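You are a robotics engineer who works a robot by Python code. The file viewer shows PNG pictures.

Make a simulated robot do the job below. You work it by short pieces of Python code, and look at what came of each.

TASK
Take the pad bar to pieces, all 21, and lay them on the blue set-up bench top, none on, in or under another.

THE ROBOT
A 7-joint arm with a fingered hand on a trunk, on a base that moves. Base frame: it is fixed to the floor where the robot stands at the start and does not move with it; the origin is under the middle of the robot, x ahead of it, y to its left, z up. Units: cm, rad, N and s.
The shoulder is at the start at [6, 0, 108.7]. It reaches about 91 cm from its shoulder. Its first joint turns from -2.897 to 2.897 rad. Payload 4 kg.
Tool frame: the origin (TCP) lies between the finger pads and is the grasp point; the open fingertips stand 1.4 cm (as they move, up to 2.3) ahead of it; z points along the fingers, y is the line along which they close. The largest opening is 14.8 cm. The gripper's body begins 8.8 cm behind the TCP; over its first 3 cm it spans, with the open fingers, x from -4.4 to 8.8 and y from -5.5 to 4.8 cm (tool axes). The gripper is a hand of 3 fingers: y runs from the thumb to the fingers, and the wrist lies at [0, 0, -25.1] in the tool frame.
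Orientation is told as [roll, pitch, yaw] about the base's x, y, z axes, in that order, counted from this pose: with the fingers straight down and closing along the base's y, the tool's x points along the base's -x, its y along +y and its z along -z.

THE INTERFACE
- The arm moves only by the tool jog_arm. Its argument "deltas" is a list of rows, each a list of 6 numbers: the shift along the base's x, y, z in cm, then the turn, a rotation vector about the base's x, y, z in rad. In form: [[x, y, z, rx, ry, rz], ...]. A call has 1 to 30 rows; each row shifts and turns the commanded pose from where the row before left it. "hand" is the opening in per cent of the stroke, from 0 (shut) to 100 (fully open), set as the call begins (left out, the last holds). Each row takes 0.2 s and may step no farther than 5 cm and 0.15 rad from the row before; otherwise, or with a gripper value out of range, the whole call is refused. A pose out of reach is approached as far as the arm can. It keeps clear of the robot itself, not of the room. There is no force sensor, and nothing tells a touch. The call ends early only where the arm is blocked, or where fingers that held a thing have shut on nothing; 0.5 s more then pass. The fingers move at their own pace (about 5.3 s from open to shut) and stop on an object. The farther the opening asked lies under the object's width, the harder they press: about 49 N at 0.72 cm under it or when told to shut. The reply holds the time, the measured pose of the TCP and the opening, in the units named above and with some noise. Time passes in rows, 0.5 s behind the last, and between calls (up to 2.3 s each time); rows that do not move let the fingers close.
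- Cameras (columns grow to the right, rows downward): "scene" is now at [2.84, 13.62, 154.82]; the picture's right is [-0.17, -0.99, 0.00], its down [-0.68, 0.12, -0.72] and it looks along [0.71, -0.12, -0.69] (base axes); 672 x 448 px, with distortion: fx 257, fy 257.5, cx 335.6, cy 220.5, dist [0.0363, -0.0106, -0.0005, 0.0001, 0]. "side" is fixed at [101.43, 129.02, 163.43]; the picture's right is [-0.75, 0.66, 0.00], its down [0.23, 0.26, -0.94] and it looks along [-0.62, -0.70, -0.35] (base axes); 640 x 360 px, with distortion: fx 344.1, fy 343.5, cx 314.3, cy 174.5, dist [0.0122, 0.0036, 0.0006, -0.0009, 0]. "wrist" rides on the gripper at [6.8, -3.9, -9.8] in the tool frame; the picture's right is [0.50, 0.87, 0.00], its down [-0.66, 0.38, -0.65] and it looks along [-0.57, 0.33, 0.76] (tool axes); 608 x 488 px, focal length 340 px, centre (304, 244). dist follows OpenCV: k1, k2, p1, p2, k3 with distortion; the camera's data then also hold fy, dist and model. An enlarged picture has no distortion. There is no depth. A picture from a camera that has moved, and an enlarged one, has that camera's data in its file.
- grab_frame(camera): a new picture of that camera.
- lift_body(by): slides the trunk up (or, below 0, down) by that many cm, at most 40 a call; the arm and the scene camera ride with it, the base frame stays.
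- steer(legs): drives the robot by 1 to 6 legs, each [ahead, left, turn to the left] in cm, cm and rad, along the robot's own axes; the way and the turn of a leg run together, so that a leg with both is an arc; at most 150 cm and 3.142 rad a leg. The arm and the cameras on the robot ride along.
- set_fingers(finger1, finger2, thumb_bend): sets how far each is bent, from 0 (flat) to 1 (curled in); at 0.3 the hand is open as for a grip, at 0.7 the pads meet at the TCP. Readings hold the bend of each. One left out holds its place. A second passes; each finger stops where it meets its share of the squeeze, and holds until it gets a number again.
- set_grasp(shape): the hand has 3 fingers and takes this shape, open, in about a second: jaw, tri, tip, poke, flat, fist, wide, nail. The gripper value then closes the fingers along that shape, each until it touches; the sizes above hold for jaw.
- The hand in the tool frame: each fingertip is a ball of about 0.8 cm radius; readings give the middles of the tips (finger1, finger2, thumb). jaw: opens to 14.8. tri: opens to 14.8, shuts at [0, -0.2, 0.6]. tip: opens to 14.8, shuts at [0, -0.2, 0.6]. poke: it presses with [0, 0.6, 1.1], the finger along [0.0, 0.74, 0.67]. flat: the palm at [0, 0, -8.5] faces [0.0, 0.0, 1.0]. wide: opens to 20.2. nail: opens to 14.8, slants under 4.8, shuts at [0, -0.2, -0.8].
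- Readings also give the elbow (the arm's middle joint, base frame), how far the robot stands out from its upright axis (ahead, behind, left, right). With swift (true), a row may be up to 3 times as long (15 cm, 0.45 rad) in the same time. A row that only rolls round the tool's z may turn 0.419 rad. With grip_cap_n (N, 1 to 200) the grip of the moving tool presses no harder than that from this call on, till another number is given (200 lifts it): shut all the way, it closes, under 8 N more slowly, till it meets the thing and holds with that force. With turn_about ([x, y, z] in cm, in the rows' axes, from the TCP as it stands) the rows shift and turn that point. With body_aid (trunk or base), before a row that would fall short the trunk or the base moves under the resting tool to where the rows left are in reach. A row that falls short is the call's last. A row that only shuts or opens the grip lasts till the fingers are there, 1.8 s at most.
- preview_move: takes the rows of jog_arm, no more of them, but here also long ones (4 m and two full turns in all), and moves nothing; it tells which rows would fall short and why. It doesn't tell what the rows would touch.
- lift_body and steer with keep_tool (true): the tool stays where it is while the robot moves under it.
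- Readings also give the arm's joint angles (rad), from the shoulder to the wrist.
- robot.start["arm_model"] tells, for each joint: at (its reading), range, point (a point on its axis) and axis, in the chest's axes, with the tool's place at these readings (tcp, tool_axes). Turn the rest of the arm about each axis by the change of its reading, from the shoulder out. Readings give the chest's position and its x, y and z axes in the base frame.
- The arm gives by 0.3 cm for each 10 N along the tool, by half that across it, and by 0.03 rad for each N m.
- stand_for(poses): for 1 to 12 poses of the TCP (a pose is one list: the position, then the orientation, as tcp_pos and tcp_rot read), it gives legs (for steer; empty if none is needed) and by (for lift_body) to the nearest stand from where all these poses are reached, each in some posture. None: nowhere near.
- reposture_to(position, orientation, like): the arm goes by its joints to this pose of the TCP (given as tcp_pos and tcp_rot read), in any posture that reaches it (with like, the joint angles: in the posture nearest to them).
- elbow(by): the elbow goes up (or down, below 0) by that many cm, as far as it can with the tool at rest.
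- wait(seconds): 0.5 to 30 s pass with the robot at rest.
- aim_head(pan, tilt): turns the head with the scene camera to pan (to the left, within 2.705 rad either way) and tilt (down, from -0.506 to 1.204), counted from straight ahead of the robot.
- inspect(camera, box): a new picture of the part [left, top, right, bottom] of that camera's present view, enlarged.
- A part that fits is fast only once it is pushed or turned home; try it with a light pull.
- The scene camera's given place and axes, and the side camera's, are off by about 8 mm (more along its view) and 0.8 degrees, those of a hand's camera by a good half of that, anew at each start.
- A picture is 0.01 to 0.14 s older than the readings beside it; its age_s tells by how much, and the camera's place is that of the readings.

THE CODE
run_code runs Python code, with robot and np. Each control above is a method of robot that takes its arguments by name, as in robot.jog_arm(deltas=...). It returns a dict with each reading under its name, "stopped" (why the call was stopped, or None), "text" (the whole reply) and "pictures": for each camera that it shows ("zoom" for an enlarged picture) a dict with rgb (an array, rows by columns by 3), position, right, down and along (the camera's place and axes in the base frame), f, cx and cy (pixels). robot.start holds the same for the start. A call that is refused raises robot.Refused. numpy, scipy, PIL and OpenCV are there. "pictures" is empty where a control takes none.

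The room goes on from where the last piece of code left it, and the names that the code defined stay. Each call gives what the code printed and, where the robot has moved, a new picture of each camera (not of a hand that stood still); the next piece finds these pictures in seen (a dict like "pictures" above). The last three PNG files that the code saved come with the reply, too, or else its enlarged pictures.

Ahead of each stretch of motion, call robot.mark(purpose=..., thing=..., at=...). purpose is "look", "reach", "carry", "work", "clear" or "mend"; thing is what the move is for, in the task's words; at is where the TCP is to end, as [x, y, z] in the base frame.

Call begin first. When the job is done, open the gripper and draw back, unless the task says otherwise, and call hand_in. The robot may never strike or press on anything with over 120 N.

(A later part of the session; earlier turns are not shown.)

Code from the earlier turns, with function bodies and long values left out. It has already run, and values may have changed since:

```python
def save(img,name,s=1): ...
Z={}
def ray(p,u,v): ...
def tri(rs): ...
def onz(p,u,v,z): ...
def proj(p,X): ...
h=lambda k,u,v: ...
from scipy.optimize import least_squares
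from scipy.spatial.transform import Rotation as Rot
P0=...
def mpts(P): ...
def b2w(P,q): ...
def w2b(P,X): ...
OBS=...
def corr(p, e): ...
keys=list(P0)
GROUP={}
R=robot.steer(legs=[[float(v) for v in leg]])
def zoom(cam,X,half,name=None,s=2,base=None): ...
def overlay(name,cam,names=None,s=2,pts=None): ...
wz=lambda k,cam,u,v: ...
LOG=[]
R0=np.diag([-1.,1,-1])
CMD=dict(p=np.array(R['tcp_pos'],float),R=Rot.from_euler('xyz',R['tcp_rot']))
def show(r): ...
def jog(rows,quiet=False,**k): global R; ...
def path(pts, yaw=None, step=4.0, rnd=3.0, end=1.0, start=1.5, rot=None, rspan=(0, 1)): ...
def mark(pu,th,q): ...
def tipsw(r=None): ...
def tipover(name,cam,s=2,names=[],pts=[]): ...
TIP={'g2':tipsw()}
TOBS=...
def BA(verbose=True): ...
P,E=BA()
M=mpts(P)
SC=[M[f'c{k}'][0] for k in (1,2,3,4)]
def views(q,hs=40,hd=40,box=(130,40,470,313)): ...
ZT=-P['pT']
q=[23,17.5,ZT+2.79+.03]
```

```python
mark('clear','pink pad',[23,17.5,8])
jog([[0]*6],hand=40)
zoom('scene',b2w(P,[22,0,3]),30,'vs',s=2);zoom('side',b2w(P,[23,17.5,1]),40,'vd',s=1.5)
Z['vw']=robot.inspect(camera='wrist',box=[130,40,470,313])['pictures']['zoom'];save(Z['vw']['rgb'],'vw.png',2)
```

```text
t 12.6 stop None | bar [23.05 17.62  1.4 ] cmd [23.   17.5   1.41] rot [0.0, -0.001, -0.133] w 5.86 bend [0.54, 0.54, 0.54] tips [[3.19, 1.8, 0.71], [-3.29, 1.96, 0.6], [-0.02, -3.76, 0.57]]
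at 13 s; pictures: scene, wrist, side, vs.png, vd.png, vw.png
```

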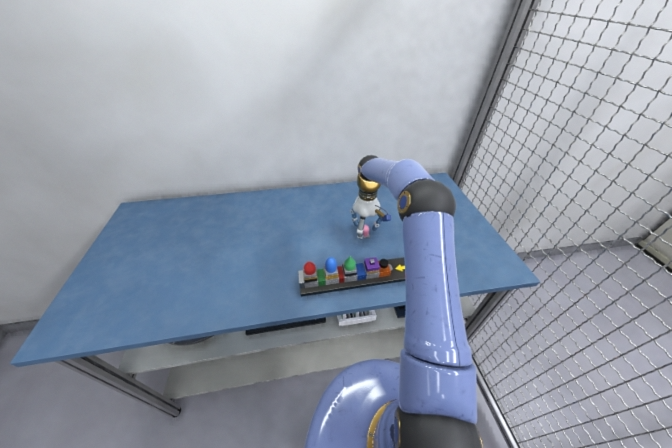

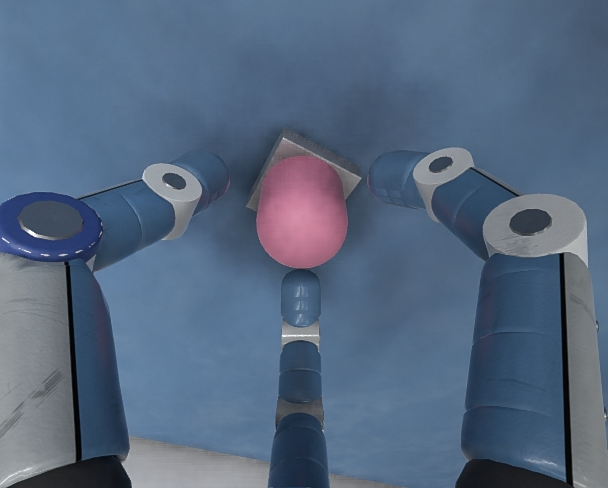

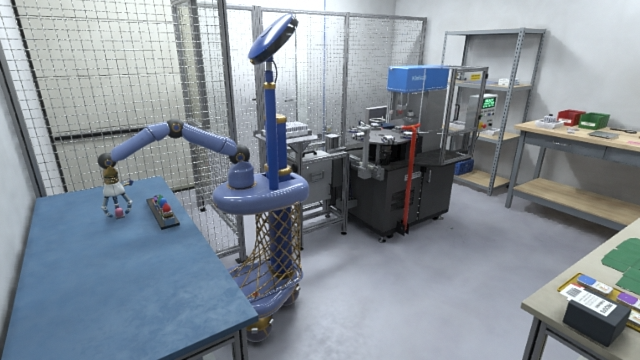

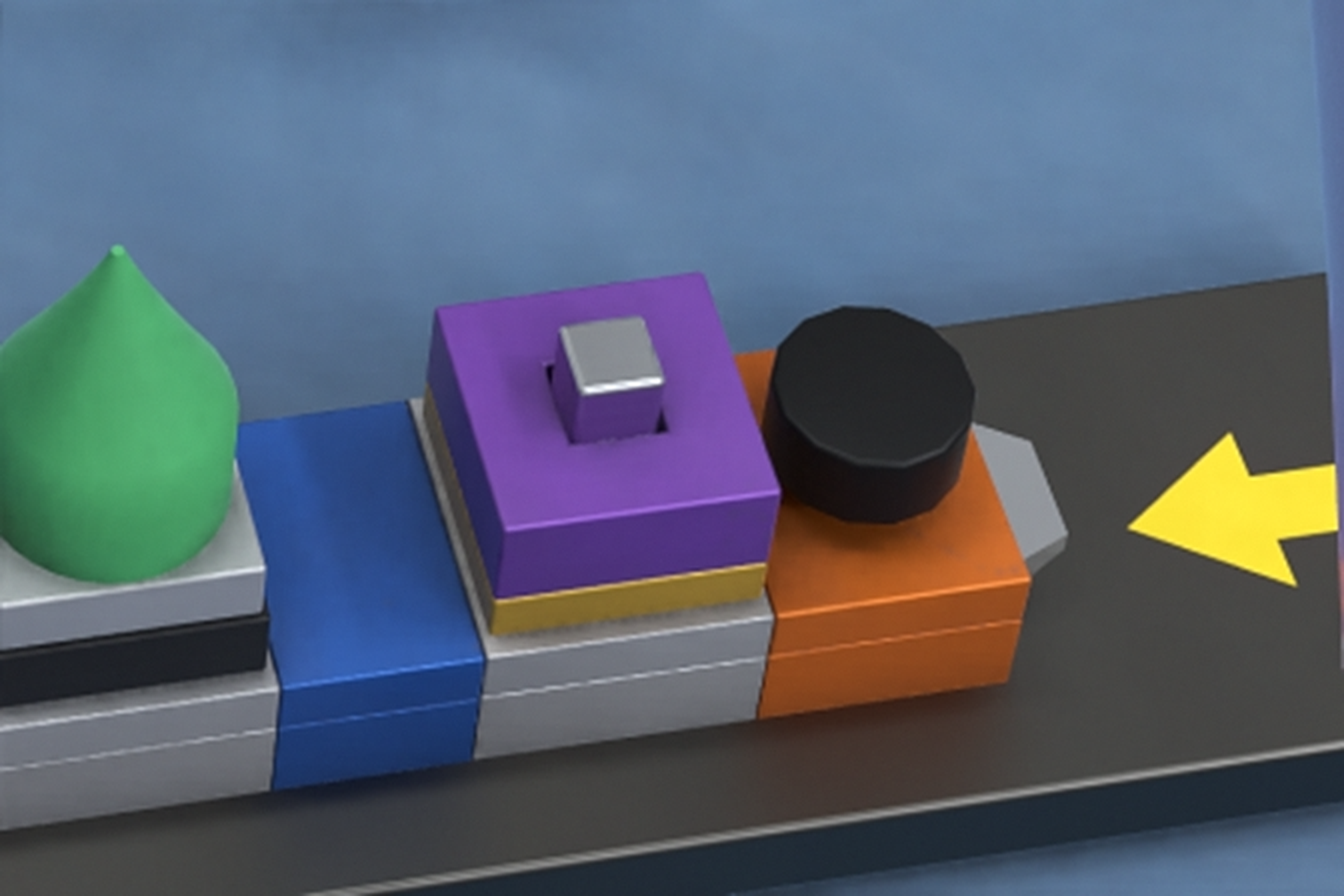

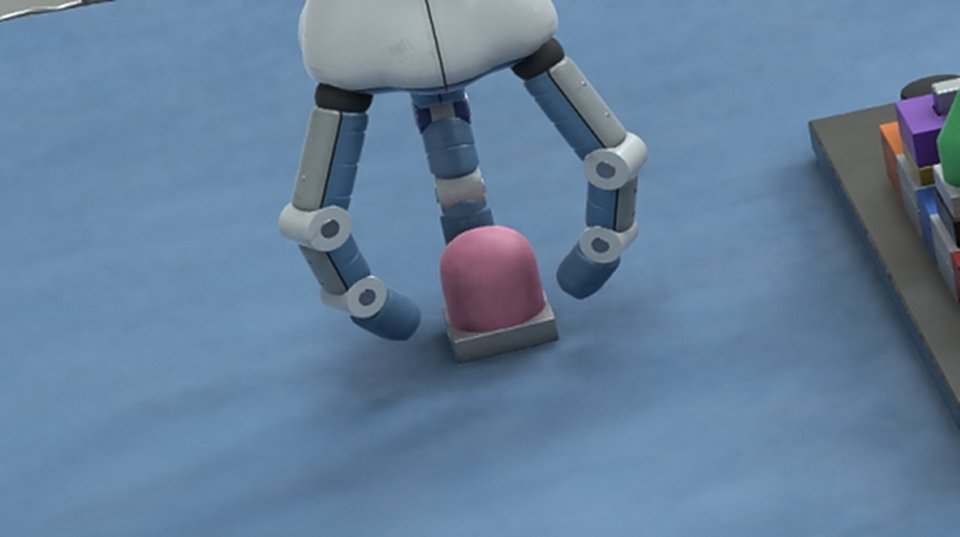

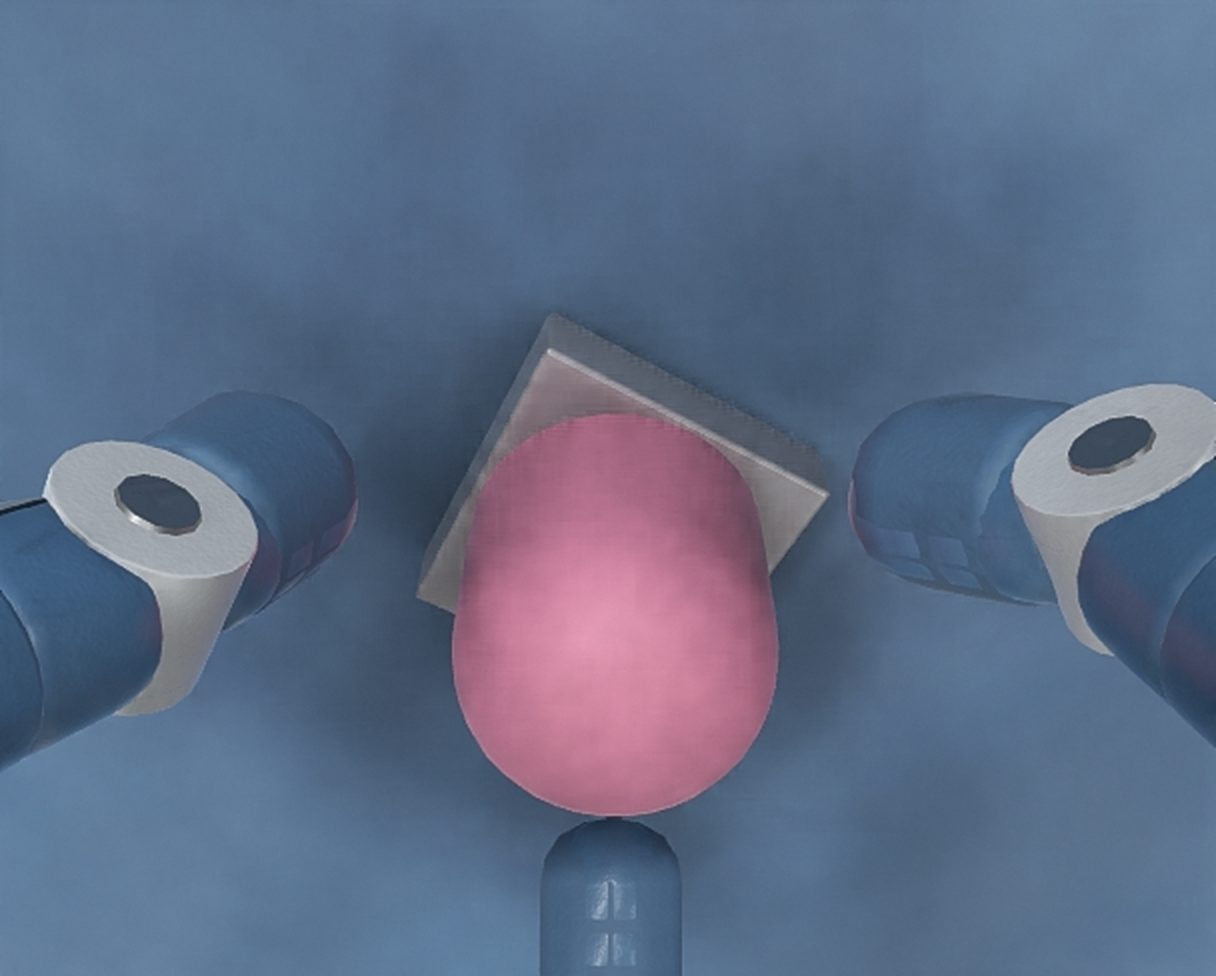

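```python
def fitsq(name,cam,uvs,loc,sc=2):
    p=corr(Z[name],E[cam]);loc=np.array(loc,float)
    def f(x):
        c,s=np.cos(x[3]),np.sin(x[3]);Q=loc@np.array([[c,s,0],[-s,c,0],[0,0,1]])+x[:3]
        return (proj(p,b2w(P,Q))*sc-np.array(uvs)).ravel()
    s=least_squares(f,np.r_[w2b(P,R['tcp_pos'])-[0,0,2],0]);return s.x,np.sqrt((s.fun**2).mean())
b_=P['B']/2
print(fitsq('vw','wrist',[(548,350),(829,494),(417,595),(554,312)],[(b_,-b_,.975),(-b_,-b_,.975),(b_,b_,.975),(b_,-b_,0)]))
DT=-0.15
q=[SC[3]+1.5,DT,4.75]
jog(path([[23,17.5,5.0]],end=3))
mark('reach','purple shim',q)
jog(path([[23,17.5,9.2],[q[0],q[1],9.2],q],start=2.5,rnd=2.5),hand=60)
views([SC[3]+1,0,5])
```

```text
(array([23.21, 17.36, -1.73,  0.02]), np.float64(0.6249480611293466))
t 13.5 stop None | bar [23.06 17.59  4.98] cmd [23.  17.5  5. ] rot [0.0, -0.002, -0.133] w 5.86 bend [0.54, 0.54, 0.54] tips [[3.19, 1.8, 0.71], [-3.29, 1.96, 0.6], [-0.02, -3.76, 0.57]]
t 15.4 stop None | bar [22.23  0.01  4.77] cmd [22.28 -0.15  4.75] rot [0.0, -0.001, -0.133] w 8.83 bend [0.46, 0.46, 0.46] tips [[4.47, 2.6, 0.6], [-4.55, 2.69, 0.54], [-0.02, -5.25, 0.69]]
at 15 s; pictures: scene, wrist, side, vs.png, vd.png, vw.png
```

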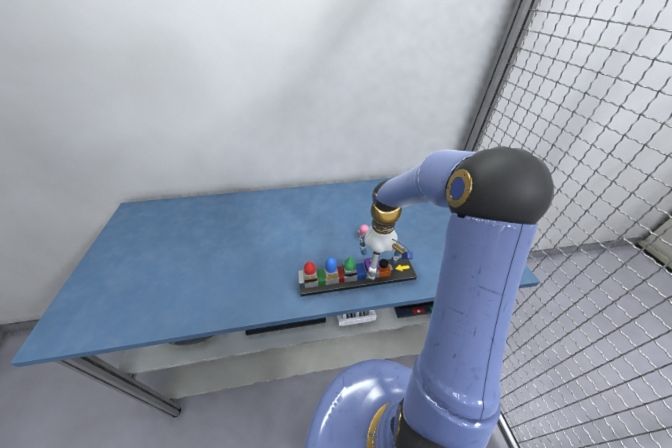

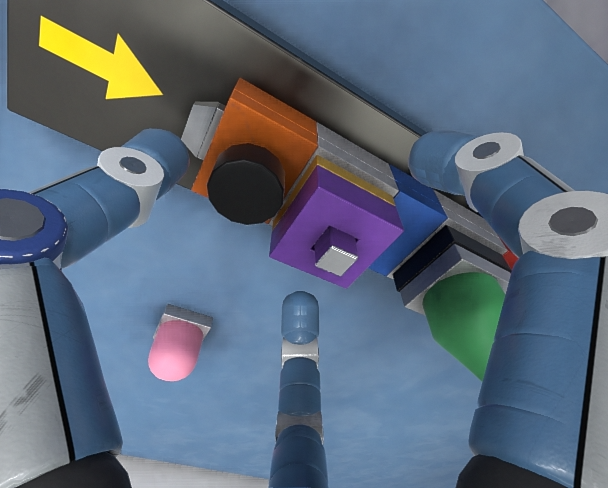

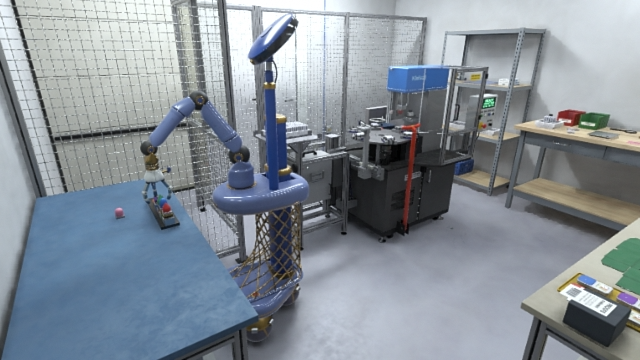

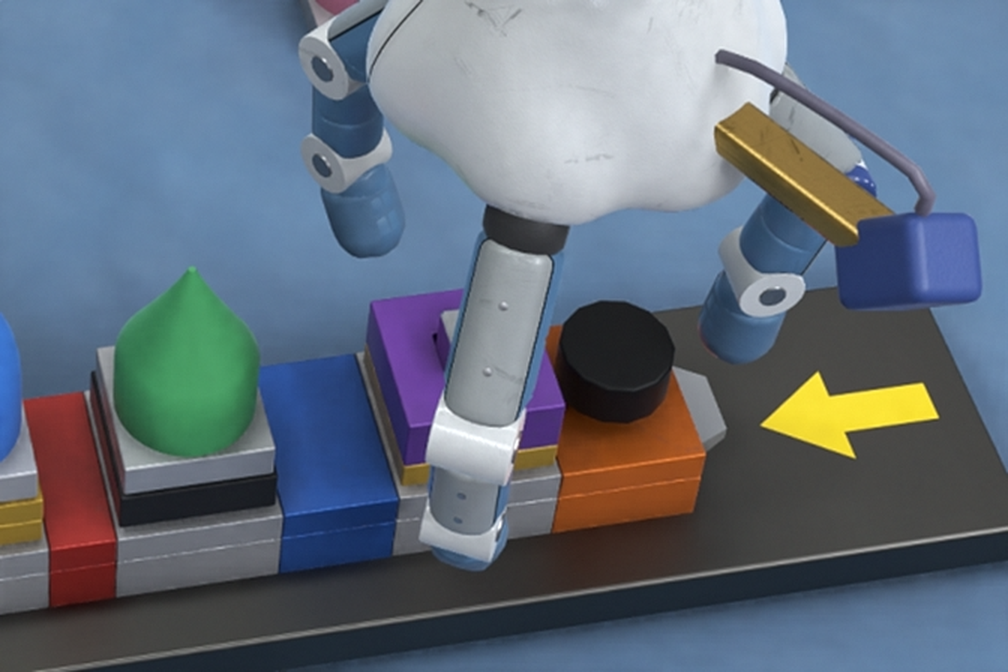

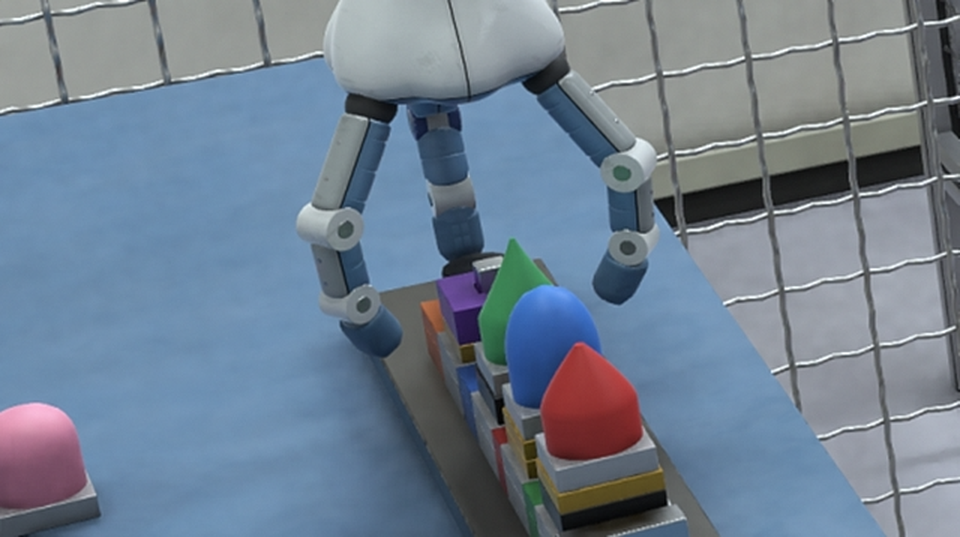

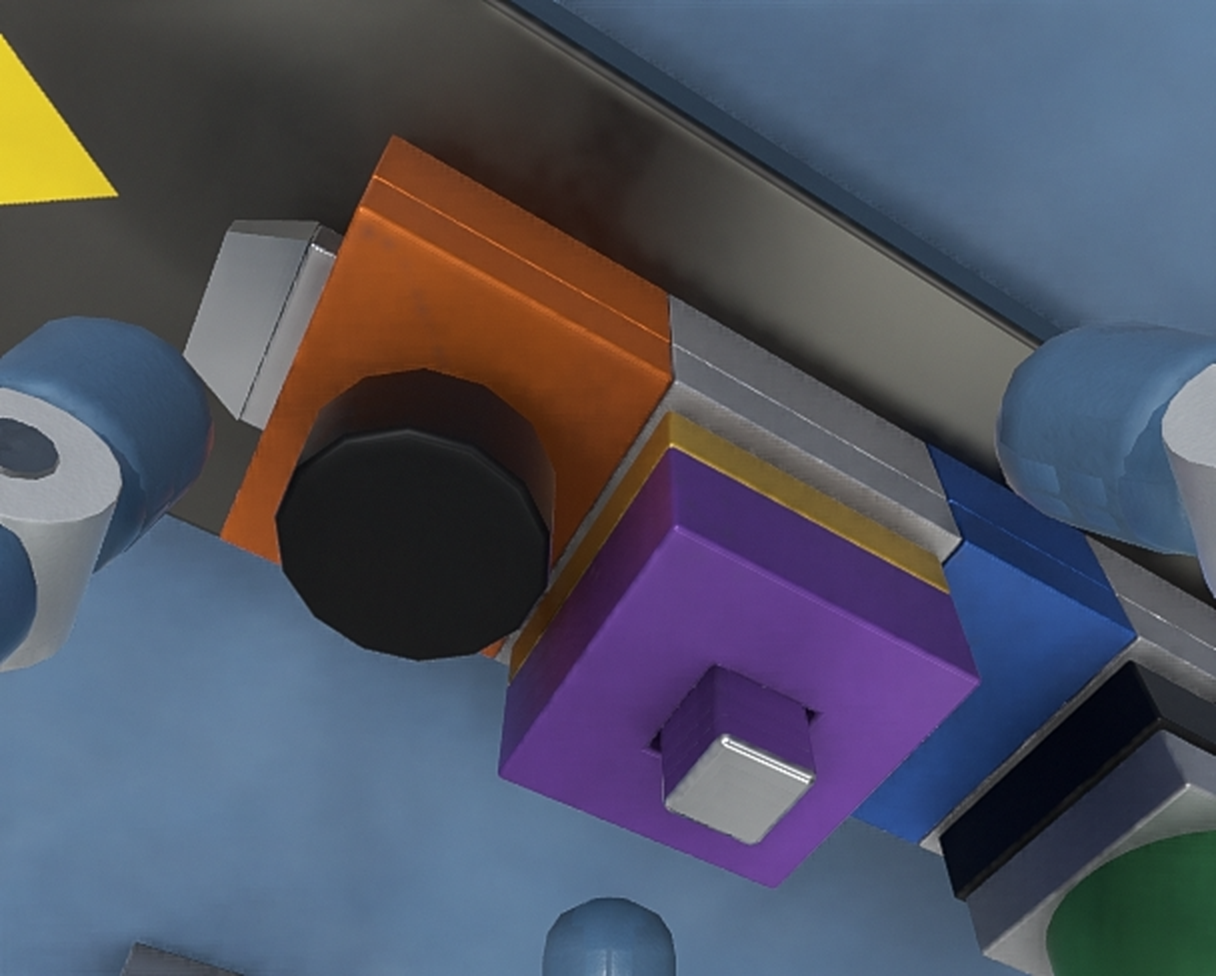

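```python
Z['w6']=Z['vw'];GROUP['w6']='g3'
OBS['w6']=('wrist',2,dict(e8FB=(394,135),e8FT=(361,208),e8BT=(220,538),e7FB=(669,294),e7FT=(673,380),e7BT=(496,660),e6FB=(926,442),e6FT=(963,540),e5FT=(1137,637),e6BT=(0,0),e5BT=(920,843),s40FR=(670,410),s41FR=(671,447),s42FR=(677,525),s42FL=(980,683),s42BR=(498,775),s42BL=(774,888),p3FR=(1190,785),p3BR=(982,954)))
del OBS['w6'][2]['e6BT']
ob=OBS['w6'][2]
print(fitsq('w6','wrist',list(ob.values()),[np.array(M[n])-[SC[3],0,0] for n in ob]),SC[3])
Pold,Eold=P,E
P2,E2=BA()
print('post',fitsq('w6','wrist',[(724,736),(818,779),(754,846),(661,807)],[(.6,-.6,0),(-.6,-.6,0),(-.6,.6,0),(.6,.6,0)]))
o,d=wz('w6','wrist',740,792);print(w2b(P,tri([(o,d),(b2w(P,[SC[3],0,0]),np.array([0,0,1.]))])[0]))
```

```text
(array([20.8 , -0.06,  0.11, -0.  ]), np.float64(1.653936072547769)) 20.777393942135905
{'x0': (59.184, 0.05), 'y0': (-17.372, 0.05), 'z0': (87.838, 0.06), 'yaw': (-0.129, 0.0), 'Lc': (4.027, 0.01), 'W': (4.331, 0.01), 'H': (2.401, 0.01), 'g': (2.23, 0.01), 'r': (1.618, 0.01), 'b': (2.831, 0.01), 'cl': (3.578, 0.01), 'S': (3.722, 0.01), 'ty': (0.802, 0.01), 'tk': (1.206, 0.01), 'tp': (1.606, 0.01), 'B': (3.537, 0.01), 'tb': (0.979, 0.01), 'stL': (1.459, 0.02), 'stH': (3.0, 0.02), 'pW': (7.872, 0.03), 'p0': (-1.455, 0.02), 'p1': (34.402, 0.03), 'pT': (1.416, 0.03), 'hr': (4.044, 0.02), 'hg': (4.82, 0.02)}
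scene [-0.3   0.65 -0.64] [ 1.09 -0.36  0.11]
side [ 0.03  0.5  -0.42] [ 0.14 -0.15 -0.07]
wrist [-0.01  0.1  -0.08] [-0.32  0.2  -0.16]
{'s1': 1.8, 's2': 1.7, 's0': 0.7, 'd1': 1.5, 'w1': 2.0, 'w2': 1.8, 'w3': 1.4, 'w4': 1.5, 's3': 1.1, 's4': 1.6, 'w5': 1.9, 'w6': 1.5}
{'w5': [[-0.14, 0.01], [0.08, -0.13], [0.03, 0.0]], 's4': [[-0.02, -0.17], [0.01, 0.06], [-0.12, -0.03]], 'd2': [[-0.15, -0.01], [0.06, -0.09], [0.07, 0.05]]}
post (array([20.55,  0.29,  5.45, -0.01]), np.float64(0.44707256650120425))
[20.77 -0.    5.8 ]
at 15 s; pictures: none, as the robot has not moved
```

```python
P,E=P2,E2;M=mpts(P);SC=[M[f'c{k}'][0] for k in (1,2,3,4)]
def fingers(**k):
    global R
    R=robot.set_fingers(**k);show(R);LOG.append(dict(R));return R
fingers(finger1=.605,finger2=.605);print(R['text'])
views([SC[3]+1,0,5])
```

```text
t 16.7 stop None | bar [22.17 -0.    4.81] cmd [22.27 -0.15  4.74] rot [0.0, -0.001, -0.133] w 5.57 bend [0.59, 0.59, 0.46] tips [[2.52, 1.41, 0.7], [-2.53, 1.43, 0.74], [-0.02, -5.25, 0.69]]
clock: 16.7
tcp_pos: [56.32, -39.36, 92.65]
tcp_rot: [0.0, -0.001, -0.133]
gripper_width: 5.57
shape: fingers
bend: [0.59, 0.59, 0.46]
fingertips: [[2.52, 1.41, 0.7], [-2.53, 1.43, 0.74], [-0.02, -5.25, 0.69]]
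joint angles: [0.475, 0.443, 0.412, 1.948, -0.241, 0.799, -1.499]
elbow: [30.64, -37.06, 137.56]
trunk travel left (down, up): [-52.2, 6.8]
robot x, y, heading: [9.61, -27.29, -0.132]
stands out: [54.1, 34.2, 32.5, 29.9]
chest position: [9.71, -27.45, 108.66]
chest axes: [[0.9913, -0.1319, 0.0], [0.1319, 0.9913, -0.0002], [0.0, 0.0002, 1.0]]
head pan, tilt: [-0.166, 0.768]
at 17 s; pictures: scene, wrist, side, vs.png, vd.png, vw.png
```

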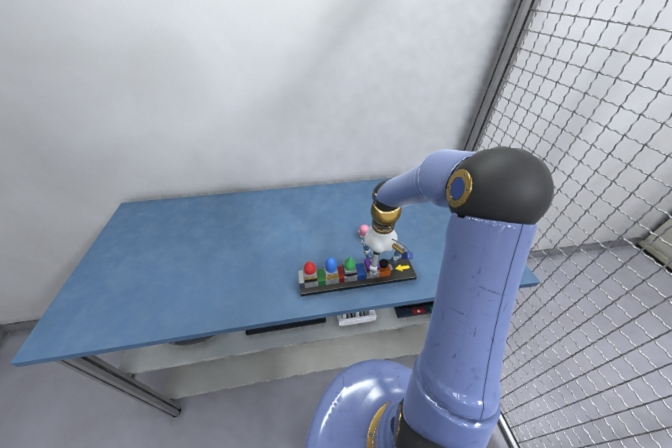

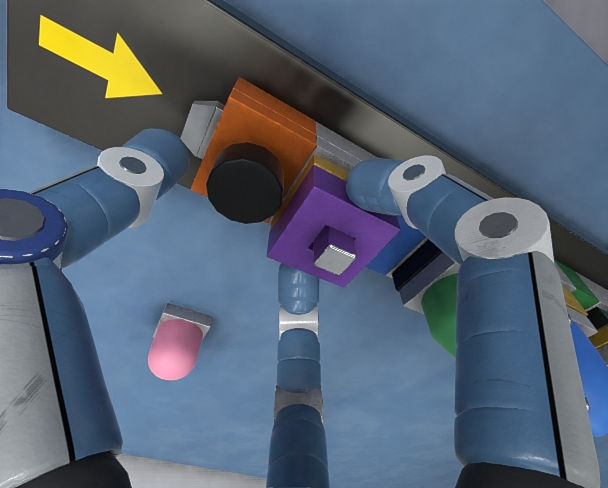

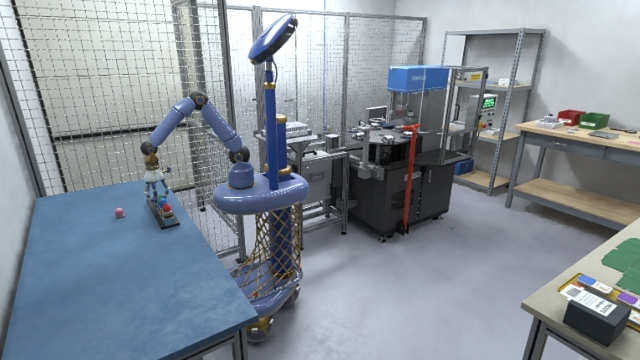

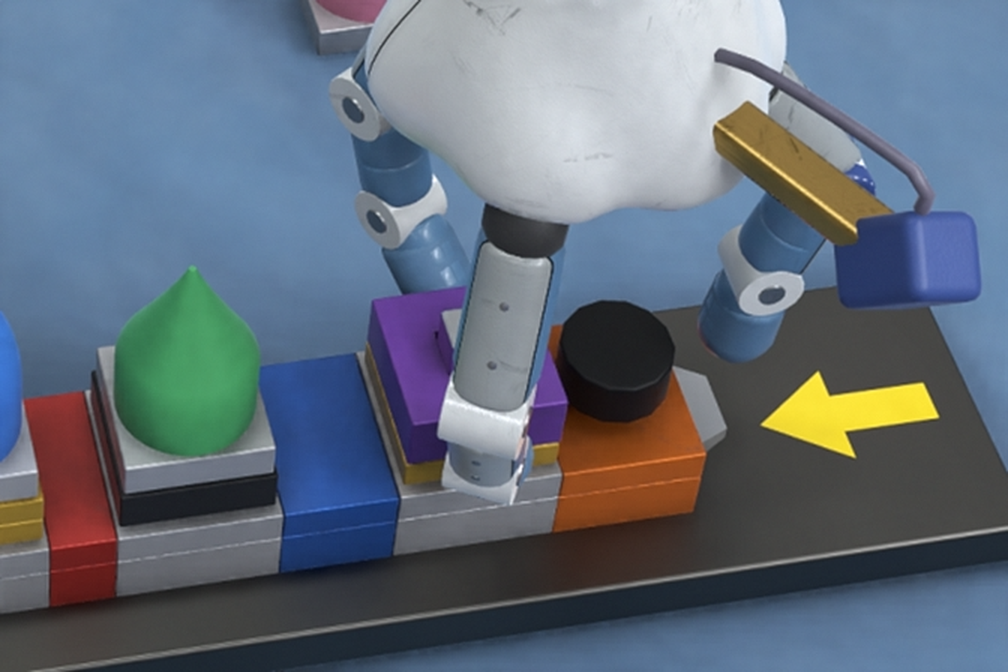

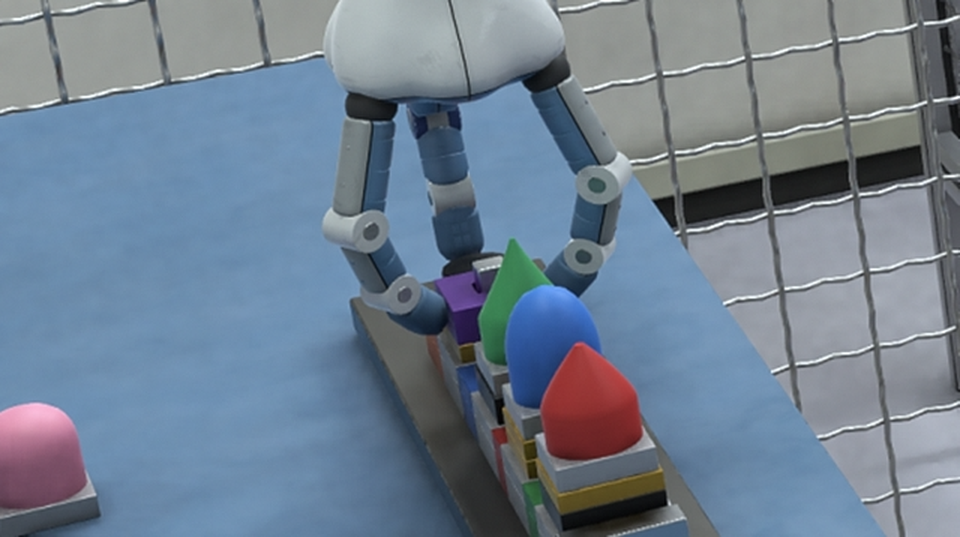

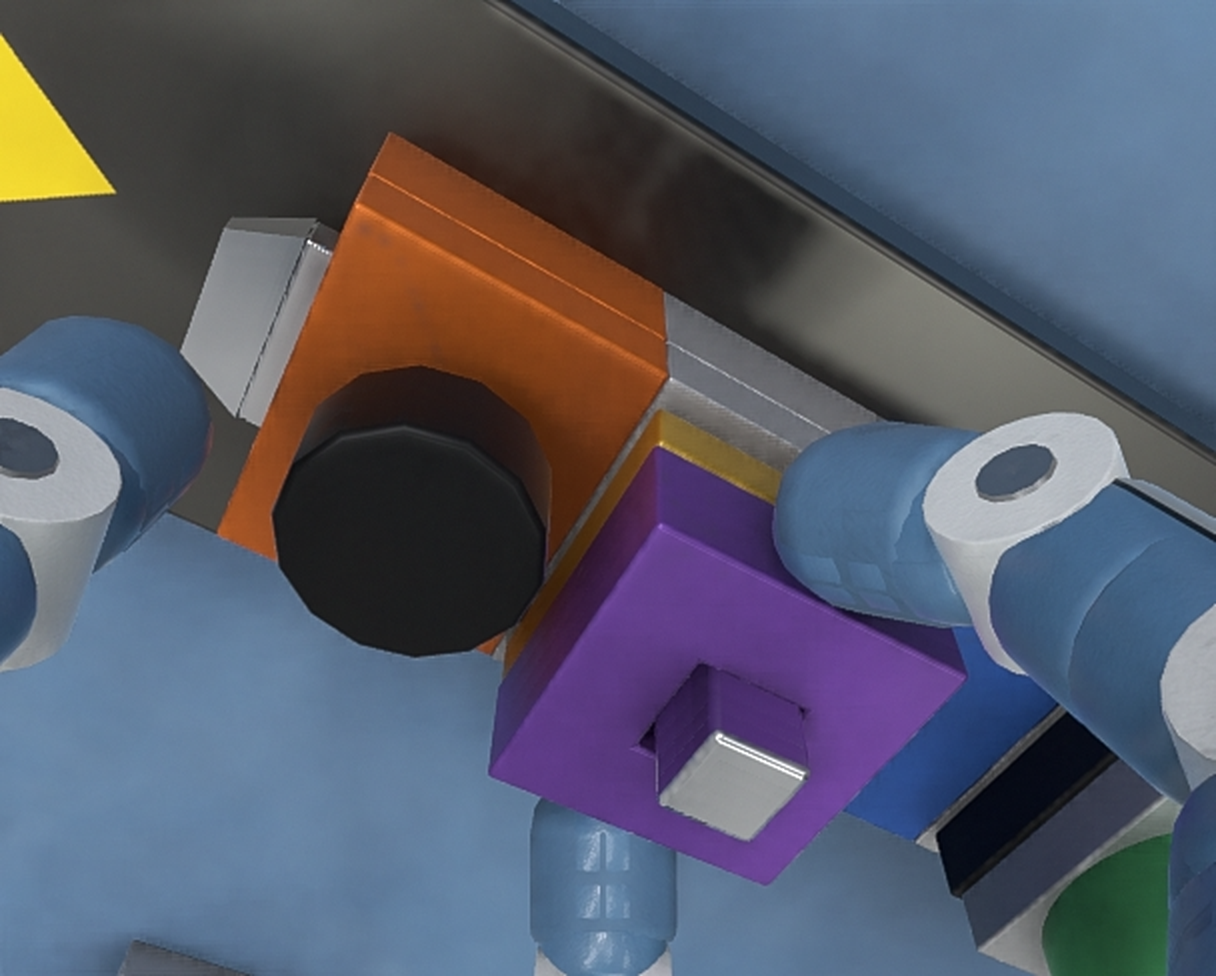

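```python
def bd(ds,dt,dz): return list(b2w(P,[ds,dt,dz])-b2w(P,[0,0,0]))+[0,0,0]
cb=lambda:w2b(P,CMD['p'])
mark('work','purple shim',cb()+[-.2,0,3.7])
jog([bd(-.15,0,.4),bd(-.05,0,.6),bd(0,0,.8),bd(0,0,.9),bd(0,0,1.0)])
views([SC[3]+1,0,7])
```

```text
t 18.1 stop None | bar [22.01 -0.03  8.39] cmd [22.07 -0.15  8.44] rot [0.0, -0.002, -0.133] w 5.44 bend [0.59, 0.59, 0.46] tips [[2.37, 1.33, 0.72], [-2.46, 1.22, 0.59], [-0.02, -5.25, 0.69]]
at 18 s; pictures: scene, wrist, side, vs.png, vd.png, vw.png
```

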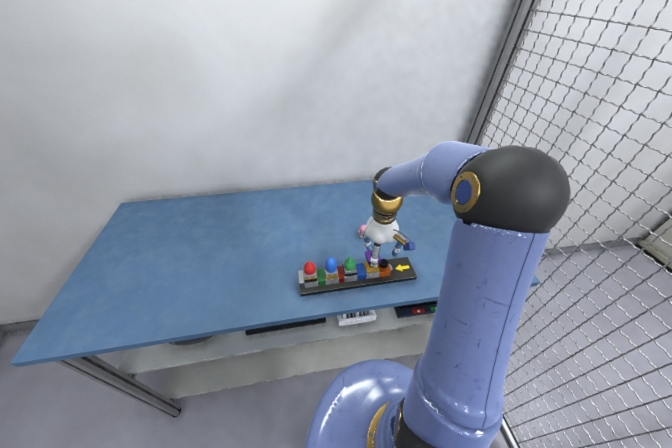

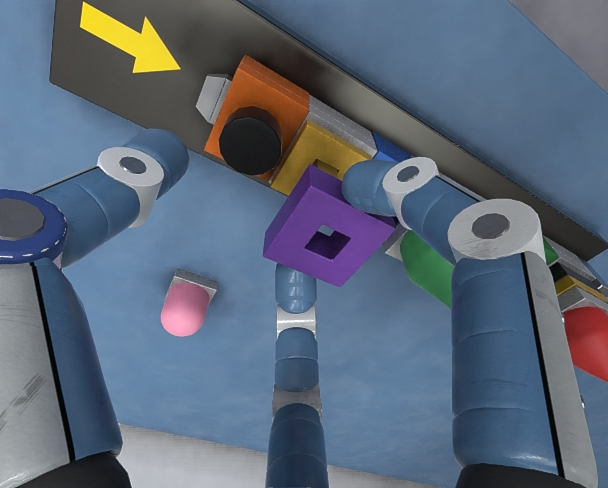

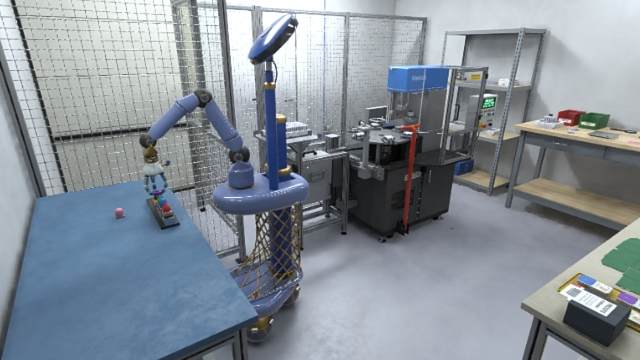

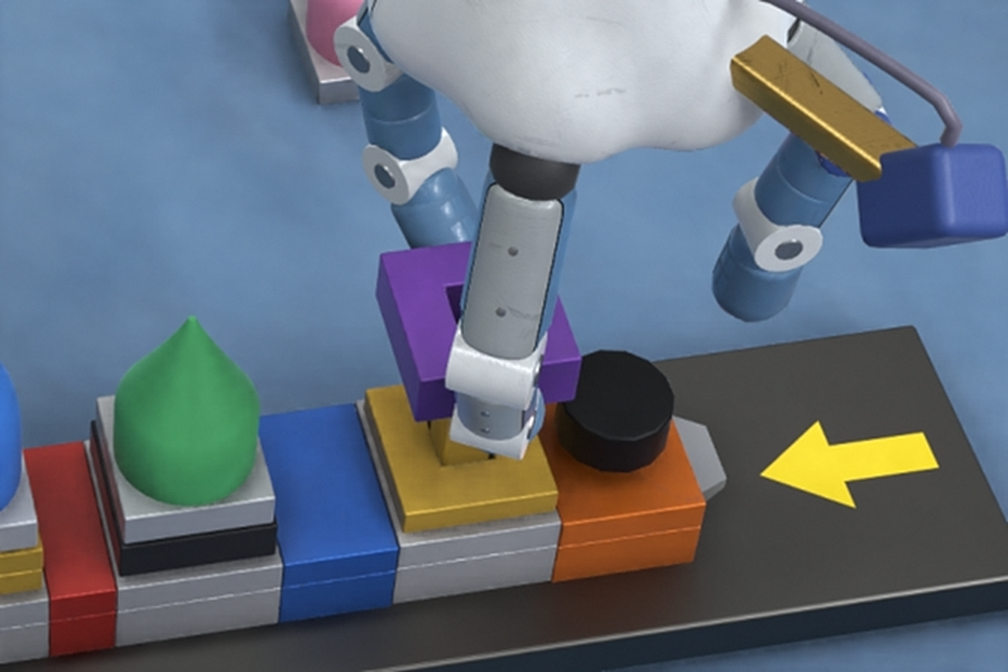

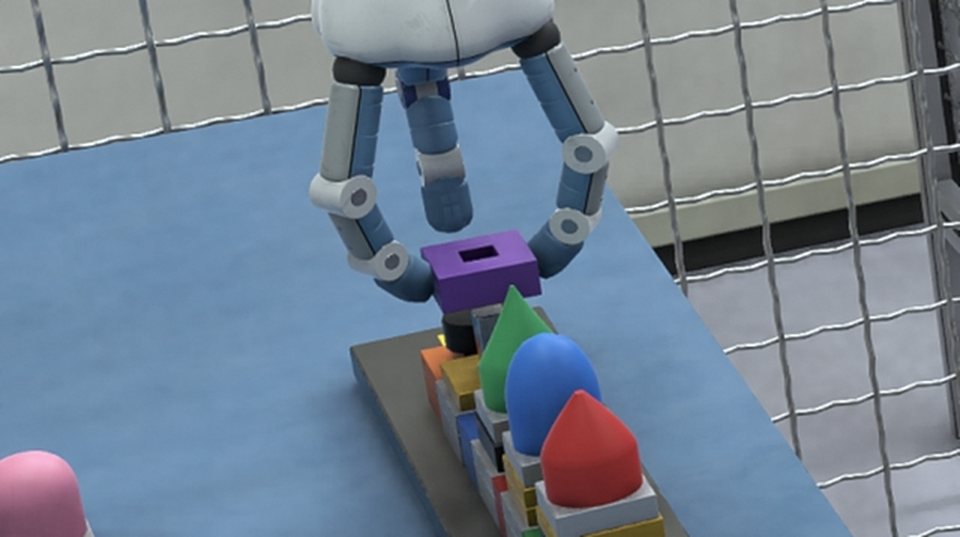

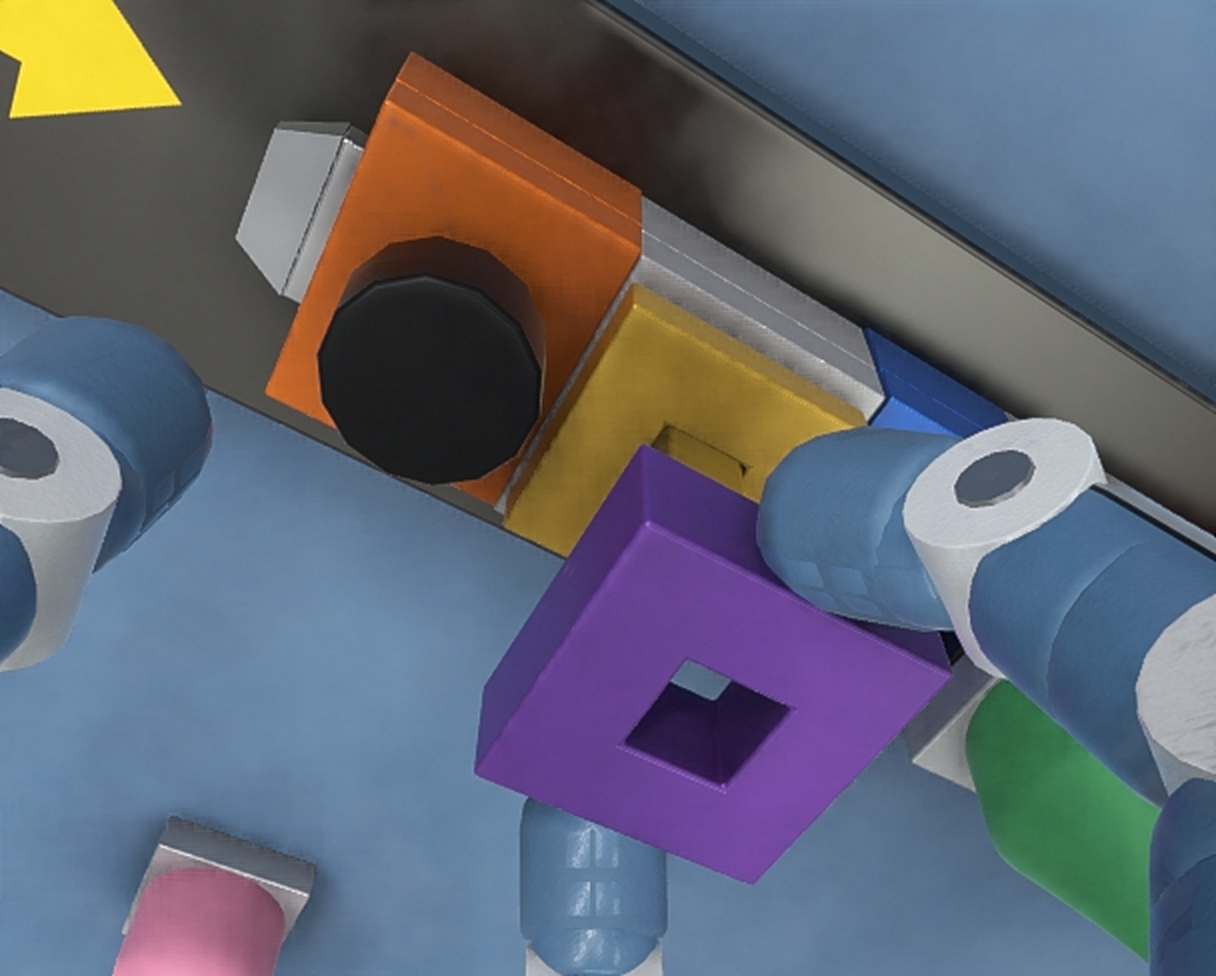

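```python
Rm=Rot.from_euler('xyz',R['tcp_rot']).as_matrix()@R0;tc=np.array(R['tcp_pos'])
def onplane(name,cam,u,v,sc,az,off):
    o,d=ray(corr(Z[name],E[cam]),u/sc,v/sc);o=Rm.T@(o-tc);d=Rm.T@d
    n=np.array([-np.sin(az),np.cos(az),0]);n*=np.sign(o@n)
    X=o+d*(off-o@n)/(d@n);return np.round([X@[np.cos(az),np.sin(az),0],X[2]],2)
A=np.radians([30,150,270])
print('f2',[onplane('vd','side',*uv,1.5,A[1],.9) for uv in [(348,195),(392,261)]])
print('f1',[onplane('vd','side',*uv,1.5,A[0],.9) for uv in [(583,153),(567,227)]],onplane('vw','wrist',994,477,2,A[0],.9))
print('th',onplane('vs','scene',789,250,1.5,A[2],.9),onplane('vw','wrist',18,447,2,A[2],.9))
s_=P['S']/2
print(fitsq('vw','wrist',[(646,521),(953,675),(753,884),(474,772),(643,445)],[(s_,-s_,1.6),(-s_,-s_,1.6),(-s_,s_,1.6),(s_,s_,1.6),(s_,-s_,0)]))
```

```text
f2 [array([ 6.03, -4.53]), array([ 4.62, -1.14])]
f1 [array([ 5.25, -4.23]), array([ 4.14, -0.98])] [ 4.09 -0.86]
th [ 5.58 -1.71] [ 5.62 -1.81]
(array([20.85,  0.13,  6.74,  0.  ]), np.float64(1.5248514639293989))
at 18 s; pictures: none, as the robot has not moved
```

```python
BOX={'plate':((16.5,0),(17.95,3.94),0.0),'pink':((23.2,17.4),(1.8,1.8),3.8)}
def clearance(q,pct,yaw=0,skip=()):
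    r=.8+7.4*pct/100;pts=[]
    ch=np.array([(r,.6),(4.3+(r-2.7)*.6,-1.0-(r-2.7)*.27),(5.6+(r-2.7)*.28,-4.6),(3.6,-9.3)])
    for a in A:
        u=np.array([-np.sin(a),-np.cos(a)]);c,s=np.cos(yaw),np.sin(yaw);u=np.array([c*u[0]-s*u[1],s*u[0]+c*u[1]])
        for i in range(3):
            for t in np.linspace(0,1,6):
                rr,z=ch[i]*(1-t)+ch[i+1]*t;pts.append([q[0]+rr*u[0],q[1]+rr*u[1],q[2]-z])
    pts=np.array(pts);out={}
    for k,(c,hf,top) in BOX.items():
        if k in skip: continue
        d=np.c_[np.maximum(abs(pts[:,:2]-c)-hf,0),np.maximum(pts[:,2]-top,0)]
        v=np.linalg.norm(d,axis=1).min()-.95
        if v<2: out[k]=round(float(v),2)
    return out
q=[31.4,10.2,.2];print(clearance(q,60))
mark('carry','purple shim',q)
jog(path([[24,4,8.6],[q[0],q[1],6.5],q],rnd=4,end=.5))
Z['pre']=robot.inspect(camera='wrist',box=[130,40,470,313])['pictures']['zoom']
mark('clear','purple shim',[q[0],q[1],7])
jog([[0]*6],hand=45)
Z['post']=robot.inspect(camera='wrist',box=[130,40,470,313])['pictures']['zoom']
BOX['purple']=((30.2,10.4),(1.9,1.9),.2)
g=[SC[3]+1.5,DT,3.85]
mark('reach','yellow shim',g)
jog(path([[q[0],q[1],7],[25,4.5,9.0],[g[0],g[1],9.0],g],rnd=2.5,end=.7),hand=60)
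views([SC[3]+1,0,4])
save(np.hstack([Z['pre']['rgb'],Z['post']['rgb']]),'vs.png')
```

```text
{'plate': 0.65}
t 20.0 stop None | bar [31.25 10.23  0.13] cmd [31.4 10.2  0.2] rot [0.0, -0.001, -0.133] w 5.44 bend [0.59, 0.59, 0.46] tips [[2.37, 1.33, 0.72], [-2.46, 1.22, 0.59], [-0.02, -5.25, 0.69]]
t 21.1 stop None | bar [31.26 10.22  0.16] cmd [31.4 10.2  0.2] rot [0.0, -0.001, -0.133] w 5.96 bend [0.58, 0.58, 0.48] tips [[2.63, 1.38, 0.69], [-2.8, 1.35, 0.68], [0.0, -4.88, 0.57]]
t 23.3 stop None | bar [22.16  0.1   3.65] cmd [22.27 -0.15  3.85] rot [0.0, -0.001, -0.133] w 8.9 bend [0.46, 0.46, 0.46] tips [[4.6, 2.56, 0.57], [-4.46, 2.63, 0.6], [0.05, -5.33, 0.61]]
at 23 s; pictures: scene, wrist, side, vd.png, vw.png, vs.png
```

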